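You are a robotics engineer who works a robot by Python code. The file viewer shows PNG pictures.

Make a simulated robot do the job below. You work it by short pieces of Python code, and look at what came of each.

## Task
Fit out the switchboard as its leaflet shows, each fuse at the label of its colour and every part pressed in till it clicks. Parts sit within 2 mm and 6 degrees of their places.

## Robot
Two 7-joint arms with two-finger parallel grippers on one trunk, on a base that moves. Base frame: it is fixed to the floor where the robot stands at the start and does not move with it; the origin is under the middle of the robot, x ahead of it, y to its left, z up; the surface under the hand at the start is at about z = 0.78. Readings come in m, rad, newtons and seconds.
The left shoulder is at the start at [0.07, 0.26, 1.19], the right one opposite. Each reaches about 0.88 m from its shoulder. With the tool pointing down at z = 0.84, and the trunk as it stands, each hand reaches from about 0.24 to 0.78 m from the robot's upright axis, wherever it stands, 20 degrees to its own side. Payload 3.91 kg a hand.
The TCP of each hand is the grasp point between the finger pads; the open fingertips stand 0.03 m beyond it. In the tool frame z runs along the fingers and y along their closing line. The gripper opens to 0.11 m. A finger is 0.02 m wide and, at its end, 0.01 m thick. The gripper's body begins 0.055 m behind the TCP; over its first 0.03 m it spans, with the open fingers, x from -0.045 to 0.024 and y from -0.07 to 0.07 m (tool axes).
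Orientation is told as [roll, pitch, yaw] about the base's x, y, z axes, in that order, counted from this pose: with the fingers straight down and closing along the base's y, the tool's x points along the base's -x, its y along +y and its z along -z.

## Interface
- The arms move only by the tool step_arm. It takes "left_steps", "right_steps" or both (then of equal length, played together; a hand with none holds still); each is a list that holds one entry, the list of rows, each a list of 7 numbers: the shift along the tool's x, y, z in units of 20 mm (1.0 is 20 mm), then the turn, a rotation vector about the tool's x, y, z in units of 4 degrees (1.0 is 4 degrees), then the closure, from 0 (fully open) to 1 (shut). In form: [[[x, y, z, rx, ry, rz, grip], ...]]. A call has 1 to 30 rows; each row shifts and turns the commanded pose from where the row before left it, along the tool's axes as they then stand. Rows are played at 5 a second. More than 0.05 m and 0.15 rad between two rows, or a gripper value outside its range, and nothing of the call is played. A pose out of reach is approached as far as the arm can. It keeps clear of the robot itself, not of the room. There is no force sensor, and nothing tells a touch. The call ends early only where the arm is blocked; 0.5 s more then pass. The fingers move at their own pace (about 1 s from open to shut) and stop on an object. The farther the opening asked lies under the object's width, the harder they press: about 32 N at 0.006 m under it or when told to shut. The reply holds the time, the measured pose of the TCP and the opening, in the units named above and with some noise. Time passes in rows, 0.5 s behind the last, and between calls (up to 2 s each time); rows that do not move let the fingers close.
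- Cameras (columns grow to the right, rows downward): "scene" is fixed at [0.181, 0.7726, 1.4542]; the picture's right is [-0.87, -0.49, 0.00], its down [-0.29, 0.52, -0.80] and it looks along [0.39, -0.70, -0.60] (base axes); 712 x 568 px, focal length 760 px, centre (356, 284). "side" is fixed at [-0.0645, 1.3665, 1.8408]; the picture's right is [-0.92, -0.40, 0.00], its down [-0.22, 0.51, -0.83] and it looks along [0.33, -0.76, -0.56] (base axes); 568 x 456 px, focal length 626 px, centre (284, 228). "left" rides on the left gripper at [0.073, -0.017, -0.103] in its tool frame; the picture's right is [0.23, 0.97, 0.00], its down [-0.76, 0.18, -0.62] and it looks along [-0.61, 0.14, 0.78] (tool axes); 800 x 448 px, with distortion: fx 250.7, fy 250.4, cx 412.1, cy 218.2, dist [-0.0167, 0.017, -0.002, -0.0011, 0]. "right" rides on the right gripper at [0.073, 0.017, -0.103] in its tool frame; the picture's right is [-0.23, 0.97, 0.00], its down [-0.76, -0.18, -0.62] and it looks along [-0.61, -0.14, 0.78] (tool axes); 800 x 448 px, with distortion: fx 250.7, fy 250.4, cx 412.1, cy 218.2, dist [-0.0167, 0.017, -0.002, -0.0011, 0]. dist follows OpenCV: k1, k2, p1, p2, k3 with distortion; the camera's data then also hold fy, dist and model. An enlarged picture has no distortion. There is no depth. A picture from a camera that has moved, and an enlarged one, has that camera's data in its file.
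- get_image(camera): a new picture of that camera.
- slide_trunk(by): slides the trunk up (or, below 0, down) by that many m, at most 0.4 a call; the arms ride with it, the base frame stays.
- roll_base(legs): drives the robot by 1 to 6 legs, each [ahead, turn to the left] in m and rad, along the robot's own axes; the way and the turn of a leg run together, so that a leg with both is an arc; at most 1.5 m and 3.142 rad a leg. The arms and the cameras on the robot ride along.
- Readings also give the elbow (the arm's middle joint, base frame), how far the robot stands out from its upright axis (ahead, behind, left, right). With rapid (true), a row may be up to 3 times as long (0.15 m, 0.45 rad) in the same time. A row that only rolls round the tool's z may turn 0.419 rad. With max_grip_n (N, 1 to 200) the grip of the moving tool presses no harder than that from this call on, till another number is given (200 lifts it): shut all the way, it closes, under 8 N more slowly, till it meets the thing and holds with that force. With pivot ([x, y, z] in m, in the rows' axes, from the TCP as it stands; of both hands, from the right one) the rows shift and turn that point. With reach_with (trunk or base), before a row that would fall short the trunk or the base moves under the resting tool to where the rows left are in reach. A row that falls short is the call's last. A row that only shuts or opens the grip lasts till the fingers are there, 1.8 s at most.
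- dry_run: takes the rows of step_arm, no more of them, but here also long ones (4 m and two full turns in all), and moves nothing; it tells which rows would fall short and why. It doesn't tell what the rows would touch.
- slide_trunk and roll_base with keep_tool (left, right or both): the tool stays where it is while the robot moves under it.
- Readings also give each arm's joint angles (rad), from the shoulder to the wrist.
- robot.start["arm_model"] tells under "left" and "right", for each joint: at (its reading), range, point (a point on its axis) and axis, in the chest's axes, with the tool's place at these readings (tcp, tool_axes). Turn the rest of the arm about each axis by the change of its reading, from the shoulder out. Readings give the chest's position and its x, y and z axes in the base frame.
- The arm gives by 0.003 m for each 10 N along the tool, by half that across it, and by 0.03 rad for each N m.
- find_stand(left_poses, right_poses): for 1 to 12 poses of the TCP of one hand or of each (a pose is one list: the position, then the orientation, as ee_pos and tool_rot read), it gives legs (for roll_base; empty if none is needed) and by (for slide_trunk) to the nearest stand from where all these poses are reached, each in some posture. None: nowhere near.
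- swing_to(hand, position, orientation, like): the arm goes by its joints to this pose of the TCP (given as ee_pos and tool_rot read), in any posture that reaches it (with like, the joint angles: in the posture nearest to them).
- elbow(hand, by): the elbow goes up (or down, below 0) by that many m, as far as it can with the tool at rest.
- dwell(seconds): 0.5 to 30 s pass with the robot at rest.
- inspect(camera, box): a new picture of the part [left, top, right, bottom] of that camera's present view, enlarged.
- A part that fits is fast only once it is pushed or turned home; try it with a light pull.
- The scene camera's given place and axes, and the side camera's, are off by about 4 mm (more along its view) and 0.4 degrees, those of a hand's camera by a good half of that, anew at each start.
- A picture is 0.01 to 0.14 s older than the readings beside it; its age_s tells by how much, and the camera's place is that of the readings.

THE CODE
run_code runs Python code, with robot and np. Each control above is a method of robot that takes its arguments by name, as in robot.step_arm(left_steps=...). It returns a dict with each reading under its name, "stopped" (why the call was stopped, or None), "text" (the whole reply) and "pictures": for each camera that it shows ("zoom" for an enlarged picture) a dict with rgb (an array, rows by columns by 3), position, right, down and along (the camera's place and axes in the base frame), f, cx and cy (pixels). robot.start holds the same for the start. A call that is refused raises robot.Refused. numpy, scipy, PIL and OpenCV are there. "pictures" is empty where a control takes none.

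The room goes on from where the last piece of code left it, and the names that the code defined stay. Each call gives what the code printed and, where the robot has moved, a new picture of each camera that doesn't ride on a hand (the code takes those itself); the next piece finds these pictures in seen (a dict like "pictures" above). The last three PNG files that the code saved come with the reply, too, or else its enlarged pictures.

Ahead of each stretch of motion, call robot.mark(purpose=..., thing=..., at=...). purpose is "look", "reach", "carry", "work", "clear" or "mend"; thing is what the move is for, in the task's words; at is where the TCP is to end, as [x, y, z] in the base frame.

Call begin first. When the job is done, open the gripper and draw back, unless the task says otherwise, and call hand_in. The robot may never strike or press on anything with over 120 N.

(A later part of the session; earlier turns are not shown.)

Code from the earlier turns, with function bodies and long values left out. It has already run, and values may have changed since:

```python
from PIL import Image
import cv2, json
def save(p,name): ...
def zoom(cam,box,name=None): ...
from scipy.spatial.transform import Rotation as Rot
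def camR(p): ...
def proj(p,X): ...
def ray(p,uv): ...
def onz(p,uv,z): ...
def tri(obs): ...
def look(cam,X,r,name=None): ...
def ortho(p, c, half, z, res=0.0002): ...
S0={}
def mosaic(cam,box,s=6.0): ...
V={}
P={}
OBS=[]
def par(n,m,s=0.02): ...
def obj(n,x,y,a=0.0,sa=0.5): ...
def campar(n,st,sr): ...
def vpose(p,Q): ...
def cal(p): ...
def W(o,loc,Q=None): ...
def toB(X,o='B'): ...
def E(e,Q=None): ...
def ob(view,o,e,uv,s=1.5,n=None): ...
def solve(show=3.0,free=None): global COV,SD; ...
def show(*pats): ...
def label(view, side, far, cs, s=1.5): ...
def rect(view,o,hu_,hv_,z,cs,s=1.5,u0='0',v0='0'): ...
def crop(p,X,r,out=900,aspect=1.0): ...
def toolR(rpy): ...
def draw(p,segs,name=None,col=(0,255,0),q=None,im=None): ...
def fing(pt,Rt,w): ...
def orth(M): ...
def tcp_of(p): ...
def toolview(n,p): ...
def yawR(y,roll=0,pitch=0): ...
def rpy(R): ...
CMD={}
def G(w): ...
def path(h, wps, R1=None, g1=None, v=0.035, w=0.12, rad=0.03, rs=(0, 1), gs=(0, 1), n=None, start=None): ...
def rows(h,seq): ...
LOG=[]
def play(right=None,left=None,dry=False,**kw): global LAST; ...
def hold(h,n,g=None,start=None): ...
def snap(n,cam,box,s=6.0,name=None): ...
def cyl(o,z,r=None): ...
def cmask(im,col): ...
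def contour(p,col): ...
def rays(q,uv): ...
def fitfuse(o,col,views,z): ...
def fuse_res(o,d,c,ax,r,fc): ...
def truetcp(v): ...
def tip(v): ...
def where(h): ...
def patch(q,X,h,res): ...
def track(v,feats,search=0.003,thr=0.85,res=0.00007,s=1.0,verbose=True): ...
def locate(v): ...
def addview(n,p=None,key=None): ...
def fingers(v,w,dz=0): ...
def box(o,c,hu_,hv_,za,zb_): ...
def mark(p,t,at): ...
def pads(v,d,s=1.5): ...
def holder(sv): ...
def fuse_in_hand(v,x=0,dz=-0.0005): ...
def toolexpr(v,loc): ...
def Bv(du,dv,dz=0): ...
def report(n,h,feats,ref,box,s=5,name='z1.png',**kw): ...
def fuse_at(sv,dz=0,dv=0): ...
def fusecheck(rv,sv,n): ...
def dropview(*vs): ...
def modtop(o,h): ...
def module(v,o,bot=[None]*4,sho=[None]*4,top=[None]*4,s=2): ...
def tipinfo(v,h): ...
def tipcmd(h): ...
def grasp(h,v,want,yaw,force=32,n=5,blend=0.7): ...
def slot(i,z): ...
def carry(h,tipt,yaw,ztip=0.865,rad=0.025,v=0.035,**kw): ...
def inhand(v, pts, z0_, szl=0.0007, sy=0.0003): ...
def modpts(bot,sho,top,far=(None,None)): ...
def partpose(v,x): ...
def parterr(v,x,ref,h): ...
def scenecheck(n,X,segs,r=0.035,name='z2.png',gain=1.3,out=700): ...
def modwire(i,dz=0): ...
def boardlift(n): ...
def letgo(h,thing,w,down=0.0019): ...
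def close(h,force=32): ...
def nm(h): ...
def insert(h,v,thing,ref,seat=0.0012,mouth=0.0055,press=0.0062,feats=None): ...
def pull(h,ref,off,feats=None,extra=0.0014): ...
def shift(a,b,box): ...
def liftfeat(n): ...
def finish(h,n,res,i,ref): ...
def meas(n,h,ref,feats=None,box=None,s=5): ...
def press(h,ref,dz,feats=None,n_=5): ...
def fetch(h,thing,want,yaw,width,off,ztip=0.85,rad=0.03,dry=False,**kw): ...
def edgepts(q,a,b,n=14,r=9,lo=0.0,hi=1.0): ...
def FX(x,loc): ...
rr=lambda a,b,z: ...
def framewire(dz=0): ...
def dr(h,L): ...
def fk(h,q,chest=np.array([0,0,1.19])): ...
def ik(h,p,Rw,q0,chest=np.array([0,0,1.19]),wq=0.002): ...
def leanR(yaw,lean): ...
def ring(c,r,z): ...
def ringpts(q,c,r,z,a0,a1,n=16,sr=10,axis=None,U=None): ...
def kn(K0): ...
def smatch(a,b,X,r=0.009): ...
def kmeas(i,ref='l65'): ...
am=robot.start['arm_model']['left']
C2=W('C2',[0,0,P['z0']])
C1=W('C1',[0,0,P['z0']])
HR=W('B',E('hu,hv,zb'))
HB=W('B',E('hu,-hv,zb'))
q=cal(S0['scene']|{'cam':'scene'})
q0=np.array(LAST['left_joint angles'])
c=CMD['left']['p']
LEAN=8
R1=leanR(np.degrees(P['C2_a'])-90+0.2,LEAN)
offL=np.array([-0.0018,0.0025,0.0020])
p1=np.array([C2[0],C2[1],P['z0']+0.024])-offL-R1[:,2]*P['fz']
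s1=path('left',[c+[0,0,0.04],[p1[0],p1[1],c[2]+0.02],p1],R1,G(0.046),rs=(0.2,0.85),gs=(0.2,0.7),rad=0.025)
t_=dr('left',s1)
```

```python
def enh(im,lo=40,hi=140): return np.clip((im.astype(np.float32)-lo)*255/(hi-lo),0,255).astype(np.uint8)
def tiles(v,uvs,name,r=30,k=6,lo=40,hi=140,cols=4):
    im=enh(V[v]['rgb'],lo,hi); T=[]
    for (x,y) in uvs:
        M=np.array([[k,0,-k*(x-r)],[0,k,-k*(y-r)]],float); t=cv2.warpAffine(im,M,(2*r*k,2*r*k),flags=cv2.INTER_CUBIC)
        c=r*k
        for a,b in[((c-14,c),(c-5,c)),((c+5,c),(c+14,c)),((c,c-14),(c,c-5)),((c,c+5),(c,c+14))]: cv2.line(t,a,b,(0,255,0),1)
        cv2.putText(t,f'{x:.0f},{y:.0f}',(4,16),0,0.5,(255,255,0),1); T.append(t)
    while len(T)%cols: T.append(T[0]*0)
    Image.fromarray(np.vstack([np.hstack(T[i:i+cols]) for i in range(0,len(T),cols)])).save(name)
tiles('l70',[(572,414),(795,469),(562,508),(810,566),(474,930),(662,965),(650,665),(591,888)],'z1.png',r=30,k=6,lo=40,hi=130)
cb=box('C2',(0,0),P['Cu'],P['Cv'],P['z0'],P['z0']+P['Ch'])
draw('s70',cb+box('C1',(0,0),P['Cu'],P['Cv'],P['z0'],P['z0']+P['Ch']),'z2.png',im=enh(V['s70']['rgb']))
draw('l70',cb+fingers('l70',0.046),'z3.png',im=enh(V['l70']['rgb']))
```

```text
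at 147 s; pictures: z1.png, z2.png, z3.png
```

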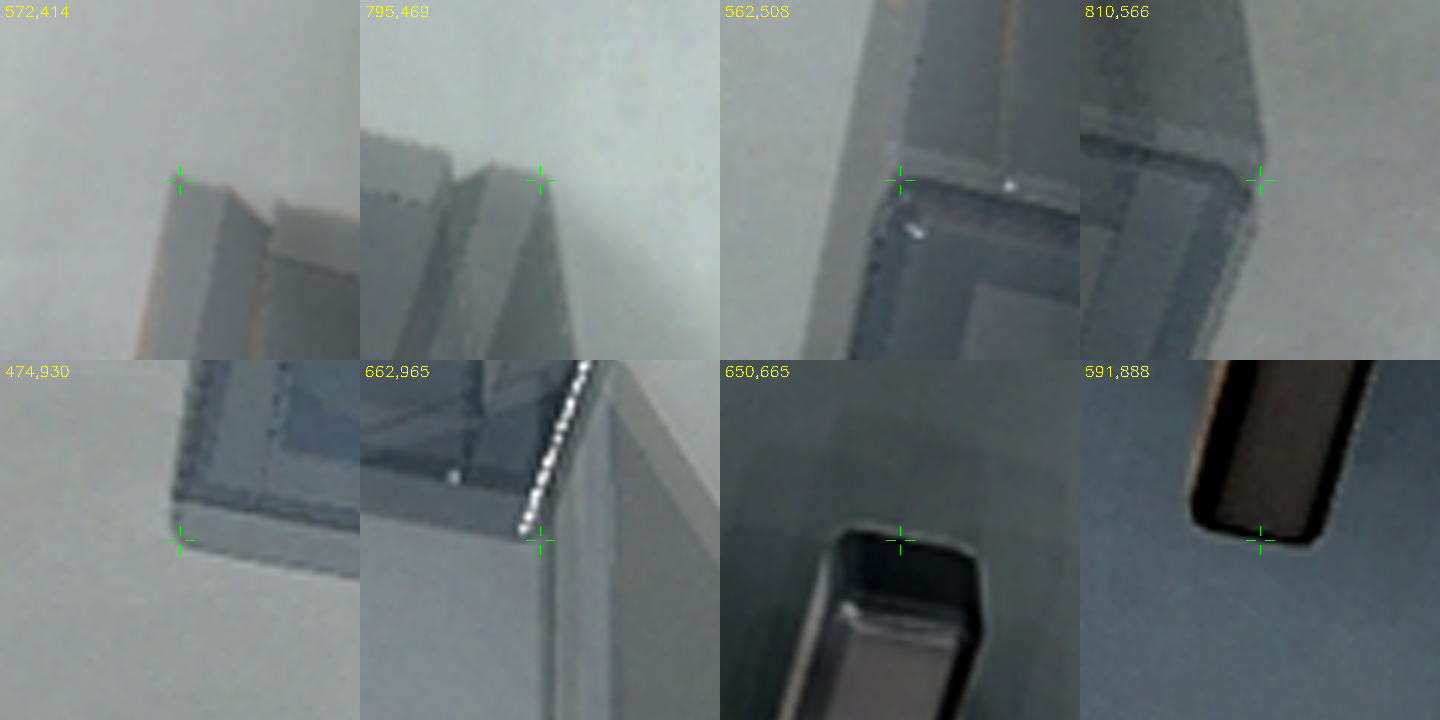

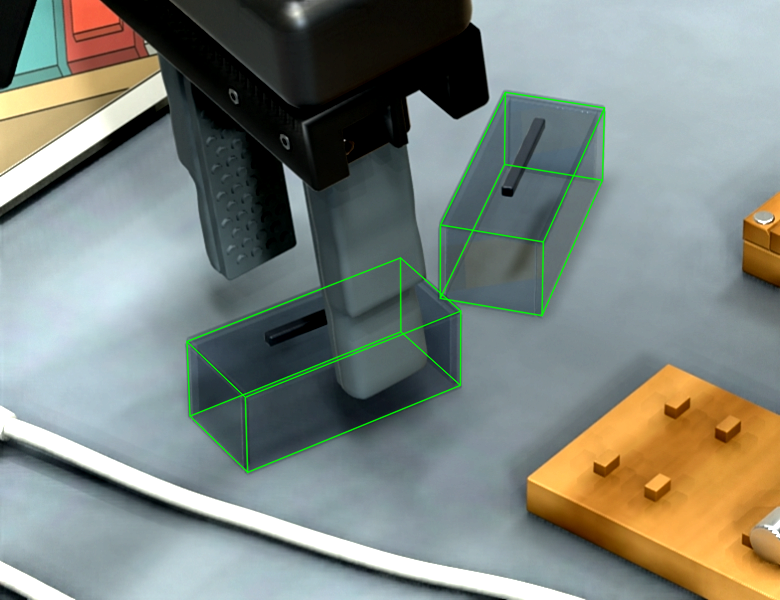

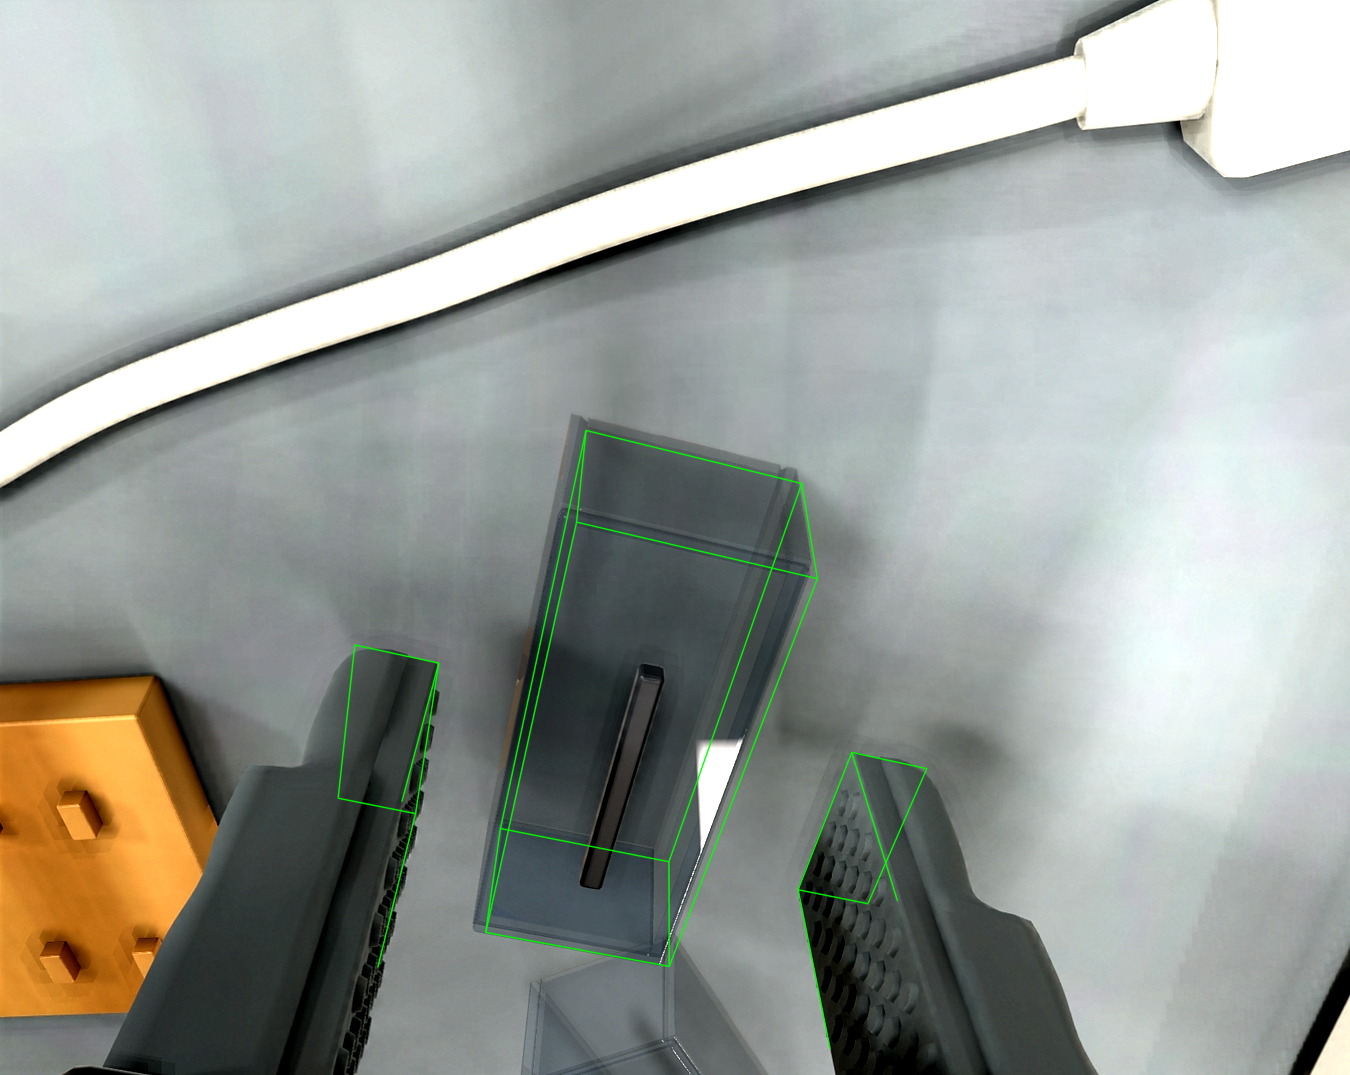

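```python
par('Cub',0.0132,0.001); par('Cvb',0.0304,0.001)
for o in OBS:
    if o['o'] in('C1','C2'): pass
print([(o['v'],o['o'],o['e']) for o in OBS if o['o'] in('C1','C2')][:60])
for e,uv_ in [('-Cub,Cvb,z0',(570.3,413.0)),('Cub,Cvb,z0',(795.8,467.8)),('-Cu,Cv,z0+Ch',(559,507)),('Cu,Cv,z0+Ch',(811,565.3)),('-Cu,-Cv,z0+Ch',(472,930.5)),('Cu,-Cv,z0+Ch',(660,965.5))]: ob('l70','C2',e,uv_,1.5)
Pold=dict(P)
solve()
print({k:(round(P[k]*1000,2),round(SD[k]*1000,2)) for k in ['Cu','Cub','Cv','Cvb','Ch','C2_x','C2_y','C2_a','z0','zb','pu','pv','hu','hv']})
t,R=tipinfo('l70','left')
draw('s70',fingers('l70',0.046),'z2.png',im=enh(V['s70']['rgb'],20,140))
c=crop('s70',t,0.035,800,1.3); draw(c,fingers('l70',0.046),'z1.png',im=enh(c['rgb'],20,140))
```

```text
[('scene0', 'C1', '0+(1)*(Cu),0+(1)*(Cv),z0+Ch'), ('scene0', 'C1', '0+(1)*(Cu),0+(-1)*(Cv),z0+Ch'), ('scene0', 'C1', '0+(-1)*(Cu),0+(-1)*(Cv),z0+Ch'), ('scene0', 'C1', '0+(-1)*(Cu),0+(1)*(Cv),z0+Ch'), ('scene0', 'C1', '0+(1)*(Cu),0+(1)*(Cv),z0'), ('scene0', 'C1', '0+(-1)*(Cu),0+(-1)*(Cv),z0'), ('scene0', 'C1', '0+(-1)*(Cu),0+(1)*(Cv),z0'), ('scene0', 'C2', '0+(1)*(Cu),0+(1)*(Cv),z0+Ch'), ('scene0', 'C2', '0+(1)*(Cu),0+(-1)*(Cv),z0+Ch'), ('scene0', 'C2', '0+(-1)*(Cu),0+(-1)*(Cv),z0+Ch'), ('scene0', 'C2', '0+(-1)*(Cu),0+(1)*(Cv),z0+Ch'), ('scene0', 'C2', '0+(1)*(Cu),0+(1)*(Cv),z0'), ('scene0', 'C2', '0+(-1)*(Cu),0+(-1)*(Cv),z0'), ('scene0', 'C2', '0+(-1)*(Cu),0+(1)*(Cv),z0'), ('left0', 'C1', '0+(1)*(Cu),0+(1)*(Cv),z0+Ch'), ('left0', 'C1', '0+(1)*(Cu),0+(-1)*(Cv),z0+Ch'), ('left0', 'C1', '0+(-1)*(Cu),0+(-1)*(Cv),z0+Ch'), ('left0', 'C1', '0+(-1)*(Cu),0+(1)*(Cv),z0+Ch'), ('left0', 'C1', '0+(1)*(Cu),0+(1)*(Cv),z0'), ('left0', 'C1', '0+(-1)*(Cu),0+(1)*(Cv),z0'), ('left0', 'C2', '0+(1)*(Cu),0+(1)*(Cv),z0+Ch'), ('left0', 'C2', '0+(1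)*(Cu),0+(-1)*(Cv),z0+Ch'), ('left0', 'C2', '0+(-1)*(Cu),0+(-1)*(Cv),z0+Ch'), ('left0', 'C2', '0+(-1)*(Cu),0+(1)*(Cv),z0+Ch'), ('left0', 'C2', '0+(-1)*(Cu),0+(-1)*(Cv),z0'), ('left0', 'C2', '0+(-1)*(Cu),0+(1)*(Cv),z0'), ('right0', 'C1', '0+(1)*(Cu),0+(1)*(Cv),z0+Ch'), ('right0', 'C1', '0+(1)*(Cu),0+(-1)*(Cv),z0+Ch'), ('right0', 'C1', '0+(-1)*(Cu),0+(-1)*(Cv),z0+Ch'), ('right0', 'C1', '0+(-1)*(Cu),0+(1)*(Cv),z0+Ch'), ('right0', 'C1', '0+(1)*(Cu),0+(-1)*(Cv),z0'), ('right0', 'C1', '0+(-1)*(Cu),0+(-1)*(Cv),z0'), ('right0', 'C1', '0+(-1)*(Cu),0+(1)*(Cv),z0'), ('right0', 'C2', '0+(1)*(Cu),0+(1)*(Cv),z0+Ch'), ('right0', 'C2', '0+(1)*(Cu),0+(-1)*(Cv),z0+Ch'), ('right0', 'C2', '0+(-1)*(Cu),0+(-1)*(Cv),z0+Ch'), ('right0', 'C2', '0+(-1)*(Cu),0+(1)*(Cv),z0+Ch'), ('right0', 'C2', '0+(1)*(Cu),0+(-1)*(Cv),z0'), ('right0', 'C2', '0+(-1)*(Cu),0+(-1)*(Cv),z0')]
{'l1': 1.3, 'l1_t': 1.9, 'l40': 2.3, 'l45': 1.3, 'l46': 0.5, 'l61': 0.4, 'l63': 3.1, 'l64': 0.3, 'l65': 1.3, 'l66': 0.7, 'l67': 0.6, 'l68': 0.5, 'l69': 0.7, 'l70': 1.4, 'left0': 1.7, 'lfA_t': 1.9, 'lfB_t': 2.0, 'r1': 2.5, 'r12': 0.3, 'r13': 0.5, 'r14': 0.5, 'r16': 1.9, 'r17': 0.5, 'r18': 1.9, 'r19': 0.3, 'r1_t': 1.3, 'r2': 5.1, 'r21': 1.6, 'r21_t': 2.3, 'r22': 0.2, 'r23': 0.9, 'r28': 1.4, 'r29': 0.8, 'r3': 1.9, 'r35': 0.8, 'r3_t': 1.8, 'r4': 0.2, 'r4_t': 1.1, 'r5': 0.6, 'r52': 1.0, 'r57': 2.1, 'r6': 0.3, 'r7': 1.8, 'r7_t': 0.8, 'r8': 0.6, 'r_h': 5.9, 'rfA_t': 1.2, 'rfB_t': 2.3, 'right0': 1.5, 's3c': 4.1, 's7c': 2.0, 'sc_h': 5.8, 'scene0': 2.8, 'scene0b': 2.1, 'side0': 1.4}
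  out sc_h B hu+(1)*(pu),hv+(1)*(pv),zb+ph [122. 556.] [  3.8 -17.3]
  out sc_h B hu+(-1)*(pu),hv+(-1)*(pv),zb+ph [819. 310.] [  3.8 -15.1]
  out scene0 S2 0+(-1)*(mu),0+(-1)*(mv),z0 [1667.  303.] [-1.8  6.3]
  out scene0 D 0+(-1)*(mu),0+(1)*(mv),z0 [1303.  223.] [-6.1  3.1]
  out r1 T 0+(1)*(Tu),0+(-1)*(Tv),z0 [177. 668.] [-4.7  4.3]
  out scene0 B (1)*ku,(0.5)*pit,zk [1127.  613.] [-4.4  1.7]
  out scene0 B (1)*ku,(-1.5)*pit,zk [1232.  521.] [-4.5  1.7]
  out scene0 B (1)*ku,(-2.5)*pit,zk [1282.  476.] [-4.3  2.6]
  out scene0 B (-1)*ku,(-2.5)*pit,zk [1365.  508.] [-3.9  2.3]
  out l65 B 0,0.5*pit-0.008,zk-0.002 [585.6496 452.6773] [-1.4 -5. ]
{'Cu': (13.15, np.float64(0.08)), 'Cub': (13.34, np.float64(0.13)), 'Cv': (30.43, np.float64(0.1)), 'Cvb': (30.78, np.float64(0.22)), 'Ch': (22.4, np.float64(0.23)), 'C2_x': (623.01, np.float64(0.25)), 'C2_y': (22.98, np.float64(0.25)), 'C2_a': (-469.53, np.float64(2.49)), 'z0': (780.98, np.float64(0.39)), 'zb': (800.38, np.float64(0.38)), 'pu': (10.92, np.float64(0.13)), 'pv': (27.88, np.float64(0.16)), 'hu': (61.22, np.float64(0.05)), 'hv': (45.97, np.float64(0.03))}
tip [0.6247 0.024  0.8073] [   0.39   -8.29 -116.92] tip-cmd [-0.31  3.97  4.46]
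at 147 s; pictures: z2.png, z1.png
```

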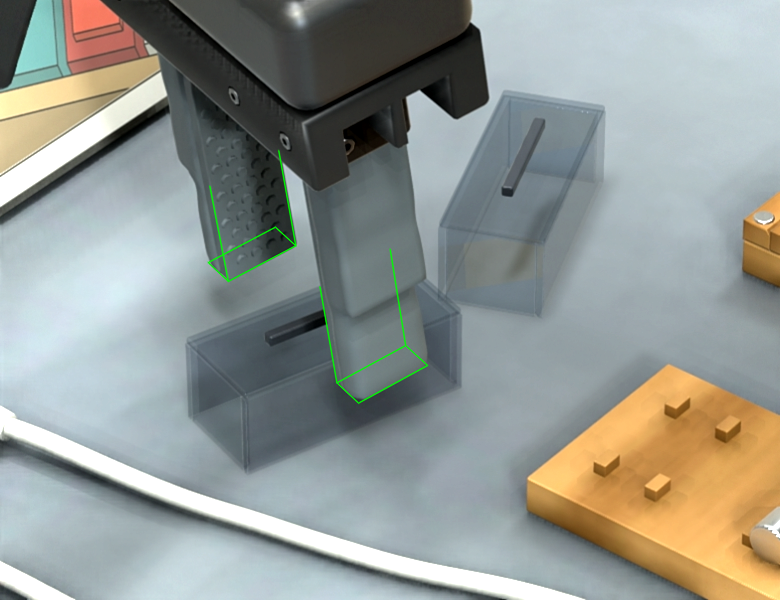

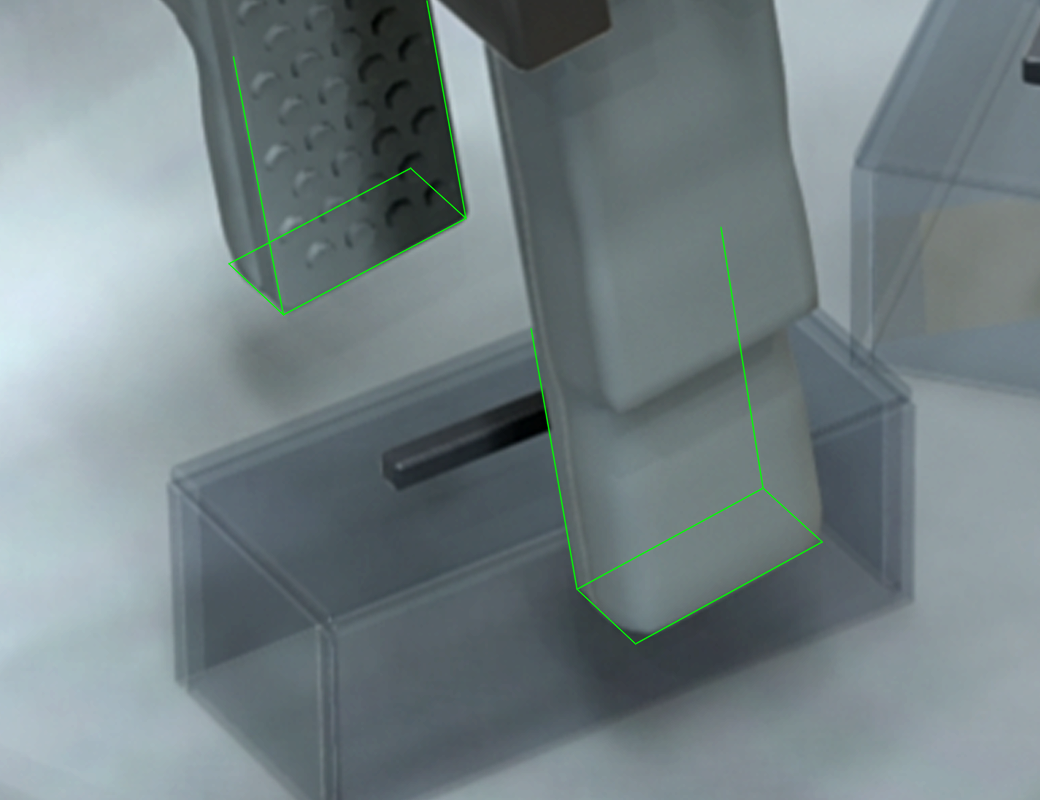

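```python
C2=W('C2',[0,0,P['z0']]); t,R=tip('l70'); want=C2+[0,0,0.009]; c=CMD['left']['p']; d=want-t+[0.0003,0.0003,0]
print(d)
mark('reach','clear cover',c+d)
sq=path('left',[c+d*[1,1,0.4],c+d],n=5); sq+=hold('left',1,start=sq[-1])+hold('left',1,g=1.0,start=sq[-1])
play(left=sq,max_grip_n=28)
snap('l71','left',[290,20,560,235],5,'z1.png')
snap('s71','scene',[290,225,420,325],6)
draw('s71',box('C2',(0,0),P['Cu'],P['Cv'],P['z0'],P['z0']+P['Ch']),'z2.png',im=enh(V['s71']['rgb'],20,140))
```

```text
[-0.0013 -0.0007 -0.0174]
t=149.4 left n=7 cmd=[0.6255 0.023  0.8152] [   0.    -8.  -116.8] err(mm)=[-0.7  2.   3.1] rot=[   0.2   -8.3 -116.8] w=0.0262 q=[1.569, -0.145, -2.264, 0.824, -0.918, 0.56, 0.679]
l71 tcp [0.6249 0.0252 0.8188] err [-0.62  2.13  3.65] rpy [   0.25   -8.2  -116.87]
at 149 s; pictures: scene, side, z1.png, z2.png
```

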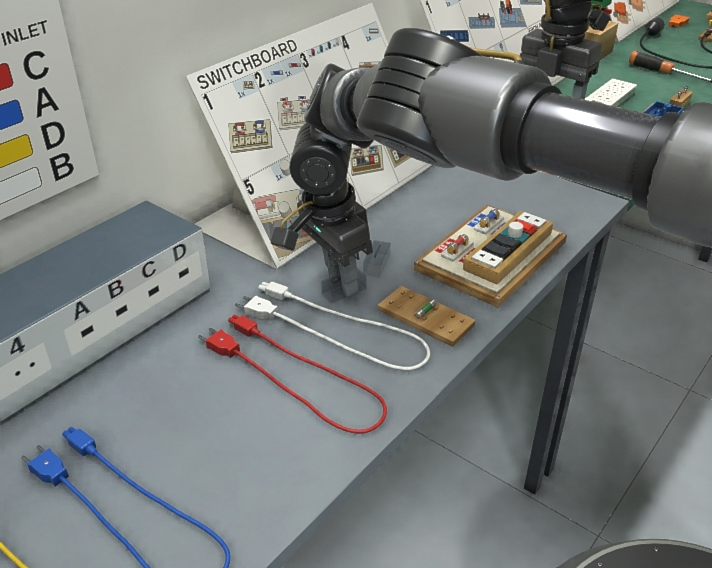

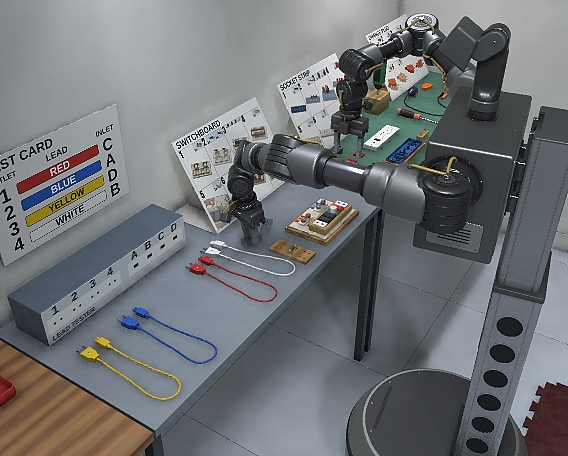

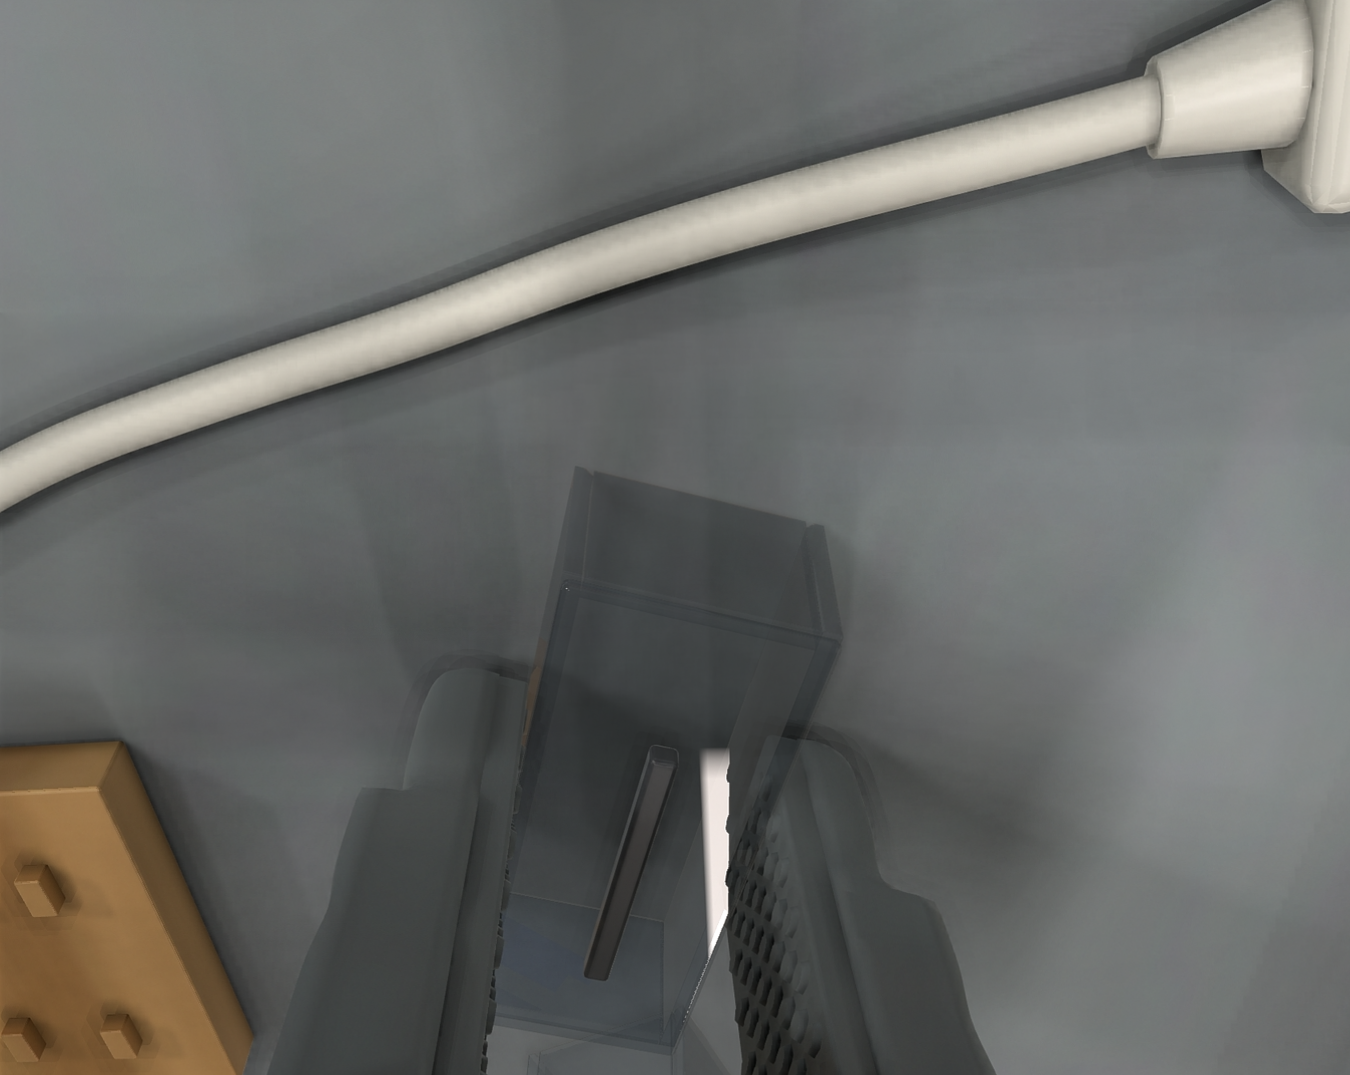

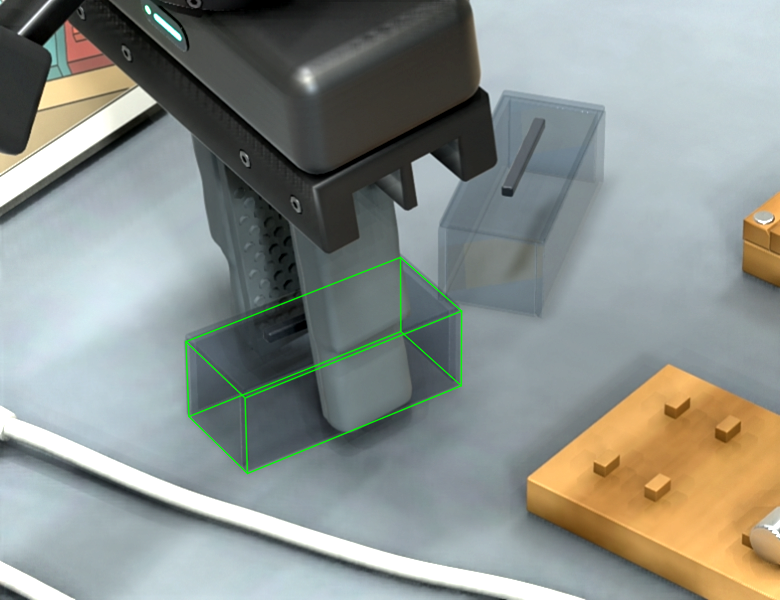

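```python
tiles('l71',[(576,466),(823,525),(562,580),(842,637),(672,1050),(663,745),(596,980),(590,472)],'z1.png',r=30,k=6,lo=35,hi=115)
```

```text
at 149 s; pictures: z1.png
```

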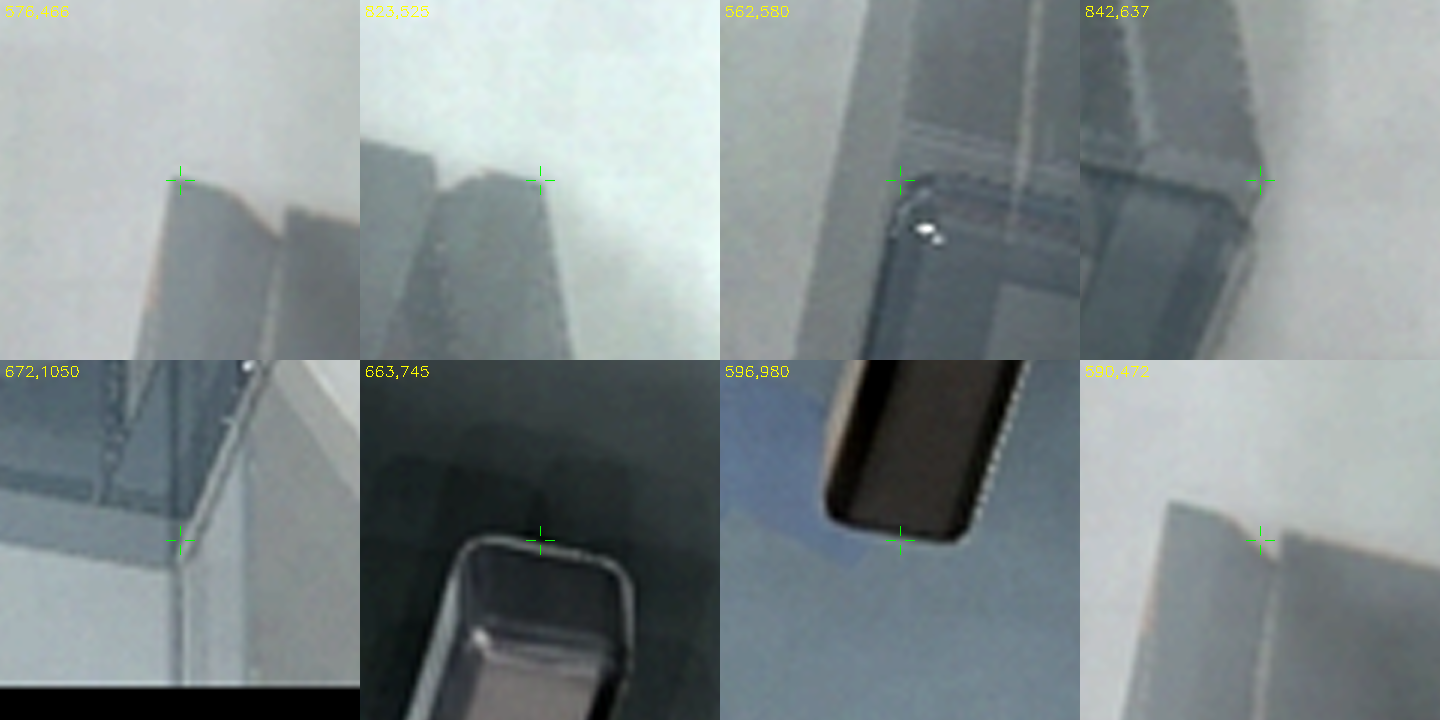

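```python
par('rbv',0.014,0.005); par('rbh',0.002,0.002)
for k,s_ in(('x',0.0003),('y',0.0003),('a',0.006)): par('C2b_'+k,P['C2_'+k],s_)
for e,uv_ in [('-Cub,Cvb,z0',(574.3,465.0)),('Cub,Cvb,z0',(823.3,524.5)),('-Cu,Cv,z0+Ch',(561.3,578.7)),('Cu,Cv,z0+Ch',(843,639.2)),('Cu,-Cv,z0+Ch',(672.3,1055)),('0,rbv,z0+Ch',(663.8,746.3)),('0,-rbv,z0+Ch+rbh',(595.2,979.5))]: ob('l71','C2b',e,uv_,1.5)
ob('l70','C2','0,rbv,z0+Ch',(651.7,664.7)); ob('l70','C2','0,-rbv,z0+Ch+rbh',(590.2,888.2))
import io,contextlib
with contextlib.redirect_stdout(io.StringIO()): solve()
print([(o['e'],o['r'].round(1)) for o in OBS if o['v'] in('l70','l71')])
print({k:(round(P[k]*1000,2),round(SD[k]*1000,2)) for k in ['Cu','Cub','Cv','Cvb','Ch','C2_x','C2_y','C2_a','C2b_x','C2b_y','C2b_a','z0','zb','rbv','rbh']})
t,R=tipinfo('l71','left')
def relpose(v,o):
    t,R=truetcp(v); Ro=Rot.from_euler('z',P[o+'_a']).as_matrix(); return R.T@(W(o,[0,0,P['z0']])-t),R.T@Ro
CI=relpose('l71','C2b'); print(CI[0]*1000,CI[1].round(4))
c=crop('s71',t+[0,0,0.01],0.035,800,1.3); draw(c,fingers('l71',0.0262),'z1.png',im=enh(c['rgb'],20,140))
```

```text
[('-Cub,Cvb,z0', array([0.6, 0.3])), ('Cub,Cvb,z0', array([0.1, 0.7])), ('-Cu,Cv,z0+Ch', array([1.5, 0.8])), ('Cu,Cv,z0+Ch', array([-1.5,  0.8])), ('-Cu,-Cv,z0+Ch', array([ 0.6, -0.5])), ('Cu,-Cv,z0+Ch', array([ 1.2, -1. ])), ('-Cub,Cvb,z0', array([-0.1, -0.3])), ('Cub,Cvb,z0', array([ 0.3, -0.3])), ('-Cu,Cv,z0+Ch', array([ 1.1, -1. ])), ('Cu,Cv,z0+Ch', array([-0.9,  1.5])), ('Cu,-Cv,z0+Ch', array([0.2, 0.3])), ('0,rbv,z0+Ch', array([-1.6, -1.1])), ('0,-rbv,z0+Ch+rbh', array([0.4, 0.5])), ('0,rbv,z0+Ch', array([-1.7, -0.3])), ('0,-rbv,z0+Ch+rbh', array([ 0.2, -0.9]))]
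{'Cu': (13.17, np.float64(0.06)), 'Cub': (13.31, np.float64(0.09)), 'Cv': (30.41, np.float64(0.09)), 'Cvb': (30.66, np.float64(0.18)), 'Ch': (22.47, np.float64(0.22)), 'C2_x': (622.97, np.float64(0.24)), 'C2_y': (23.02, np.float64(0.25)), 'C2_a': (-469.65, np.float64(2.4)), 'C2b_x': (623.1, np.float64(0.27)), 'C2b_y': (22.8, np.float64(0.27)), 'C2b_a': (-467.27, np.float64(2.63)), 'z0': (781.02, np.float64(0.39)), 'zb': (800.41, np.float64(0.38)), 'rbv': (15.13, np.float64(0.16)), 'rbh': (4.22, np.float64(0.3))}
tip [0.6228 0.0218 0.7889] [   0.25   -8.2  -116.87] tip-cmd [-0.81  2.5   3.39]
[ 2.1263 -0.2163 37.6266] [[ 0.0018  0.9898 -0.1426]
 [ 1.     -0.0012  0.0044]
 [ 0.0042 -0.1426 -0.9898]]
at 149 s; pictures: z1.png
```

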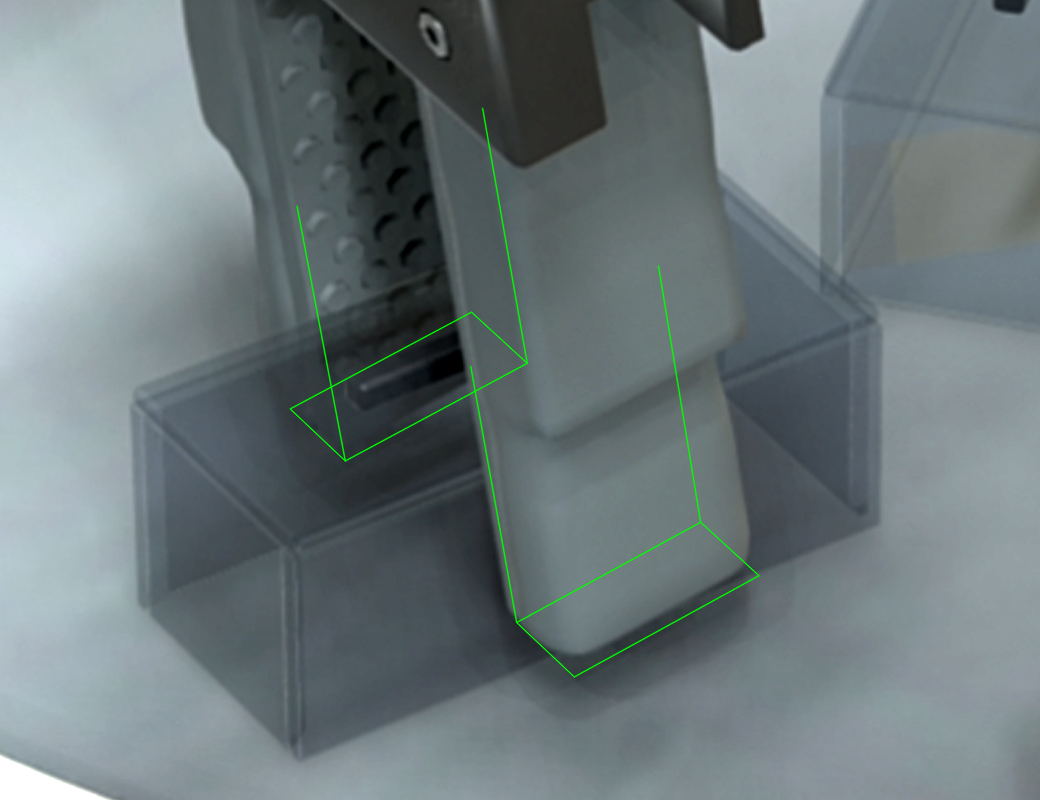

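```python
def tmatch(a,b,uv_,h=25):
    x,y=map(int,uv_); t=V[a]['rgb'][y-h:y+h,x-h:x+h]; m=cv2.matchTemplate(V[b]['rgb'],t,cv2.TM_CCOEFF_NORMED); i,j=np.unravel_index(m.argmax(),m.shape)
    di=0.5*(m[i-1,j]-m[i+1,j])/(m[i-1,j]-2*m[i,j]+m[i+1,j]); dj=0.5*(m[i,j-1]-m[i,j+1])/(m[i,j-1]-2*m[i,j]+m[i,j+1])
    return np.array([j+dj+h-x,i+di+h-y]),m.max()
print(tmatch('s70','s71',(300,160),35))
ta,Ra=truetcp('l70'); tb,Rb=truetcp('l71'); Xl=np.array([0.024,-0.05,-0.055]); q=cal('s70')
print(proj(q,ta+Ra@Xl),proj(cal('s71'),tb+Rb@Xl)-proj(q,ta+Ra@Xl))
HR=W('B',E('hu,hv,zb'))
Rt=Rot.from_euler('z',P['B_a']).as_matrix()@CI[1].T   # true tool rotation wanted
dR=Rb@CMD['left']['R'].T; dR=Rot.from_rotvec(Rot.from_matrix(dR).as_rotvec()*1.3).as_matrix()
R2=dR.T@Rt; print(rpy(Rt),rpy(R2))
off=np.array([-0.0016,0.0030,0.0046])
tcp2=HR+[0,0,0.0105]-Rt@(CI[0]+[0,0,0.0008]); p2=tcp2+Rt[:,2]*P['fz']-off-R2[:,2]*P['fz']
c=CMD['left']['p']; zt_=c[2]+0.056
s2=path('left',[[c[0],c[1],zt_],[p2[0],p2[1],zt_],p2],R2,rad=0.018,rs=(0.15,0.85),v=0.03)
print(p2,len(s2)); t_=dr('left',s2); print(t_); assert 'every row' in t_
mark('carry','clear cover',p2); play(left=s2)
snap('l72','left',[290,0,600,235],5,'z1.png')
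q=cal(S0['scene']|{'cam':'scene'}); uvh=proj(q,HR+[0,0,0.01])[0]
snap('s72','scene',[uvh[0]-55,uvh[1]-50,uvh[0]+55,uvh[1]+35],6)
cc=crop('s72',HR+[0,0,0.015],0.032,800,1.3); Image.fromarray(np.clip(cc['rgb']*1.3,0,255).astype(np.uint8)).save('z2.png')
```

```text
(array([ 9.9272, 62.2178]), np.float32(0.7098902))
[[297.2458 185.0898]] [[13.294  65.0632]]
[  0.253   -8.2002 -99.2701] [  0.0191  -7.8536 -99.2161]
[ 0.5146 -0.1255  0.8447] 11
every row is in reach
t=152.0 left n=11 cmd=[ 0.5146 -0.1255  0.8447] [  0.   -7.9 -99.2] err(mm)=[-2.9  2.2  4. ] rot=[  0.2  -8.4 -99.2] w=0.0262 q=[1.574, -0.291, -1.943, 1.098, -1.094, 0.211, 1.283]
l72 tcp [ 0.511  -0.1218  0.8498] err [-3.62  3.67  5.08] rpy [  0.11  -8.31 -99.2 ]
at 152 s; pictures: scene, side, z1.png, z2.png
```

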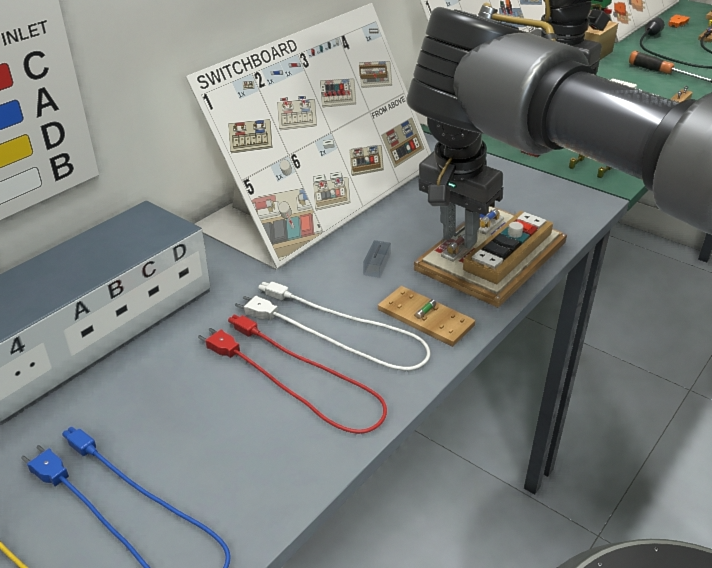

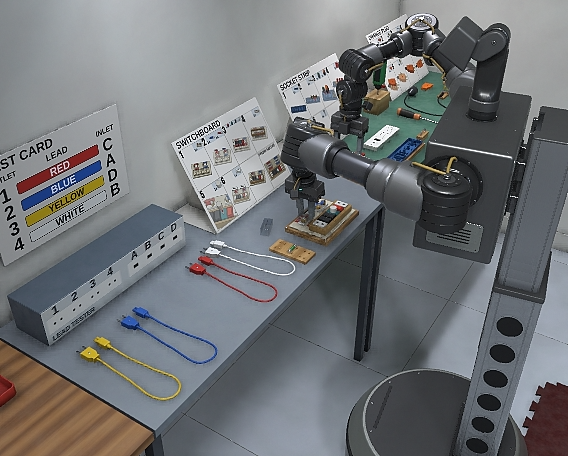

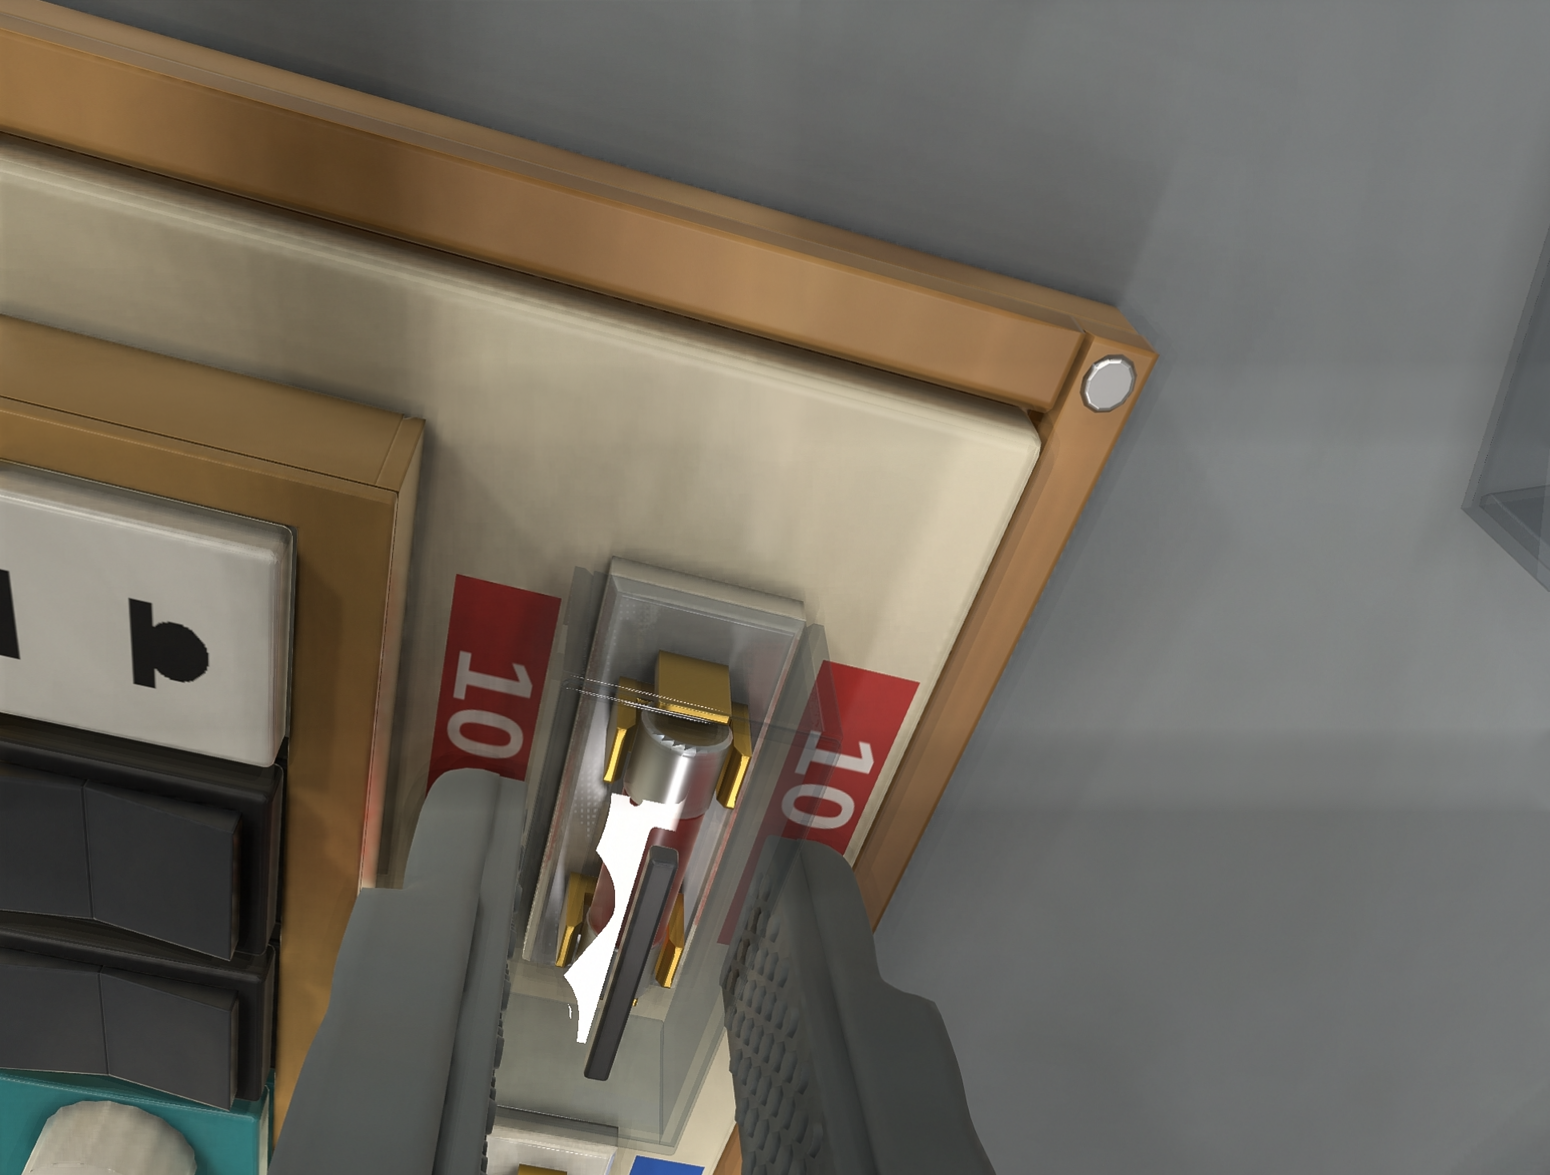

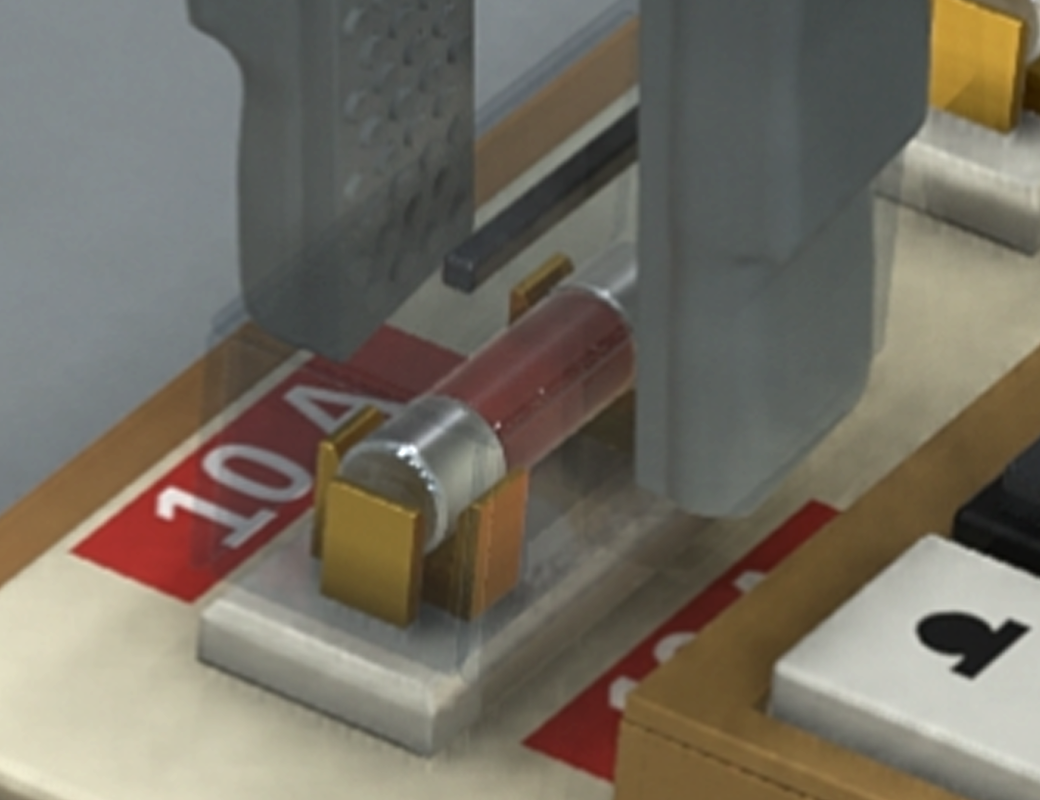

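```python
tiles('l72',[(457,575),(560,598),(826,660),(919,682),(718,942),(633,1156),(703,1167),(612,557),(803,602),(574,566),(823,625),(524,959)],'z1.png',r=25,k=7,lo=20,hi=230)
print([(o['v'],o['e']) for o in OBS if 'pu' in o['e']])
```

```text
[('sc_h', 'hu+(1)*(pu),hv+(1)*(pv),zb'), ('sc_h', 'hu+(-1)*(pu),hv+(-1)*(pv),zb'), ('sc_h', 'hu+(-1)*(pu),hv+(1)*(pv),zb'), ('sc_h', 'hu+(1)*(pu),hv+(1)*(pv),zb+ph'), ('sc_h', 'hu+(-1)*(pu),hv+(-1)*(pv),zb+ph'), ('r_h', 'hu+(1)*(pu),hv+(-1)*(pv),zb'), ('r_h', 'hu+(-1)*(pu),hv+(-1)*(pv),zb'), ('r_h', 'hu+(1)*(pu),hv+(1)*(pv),zb+ph'), ('r_h', 'hu+(-1)*(pu),hv+(1)*(pv),zb+ph'), ('r7', 'hu+(-1)*(pu),-hv+(-1)*(pv),zb')]
at 152 s; pictures: z1.png
```

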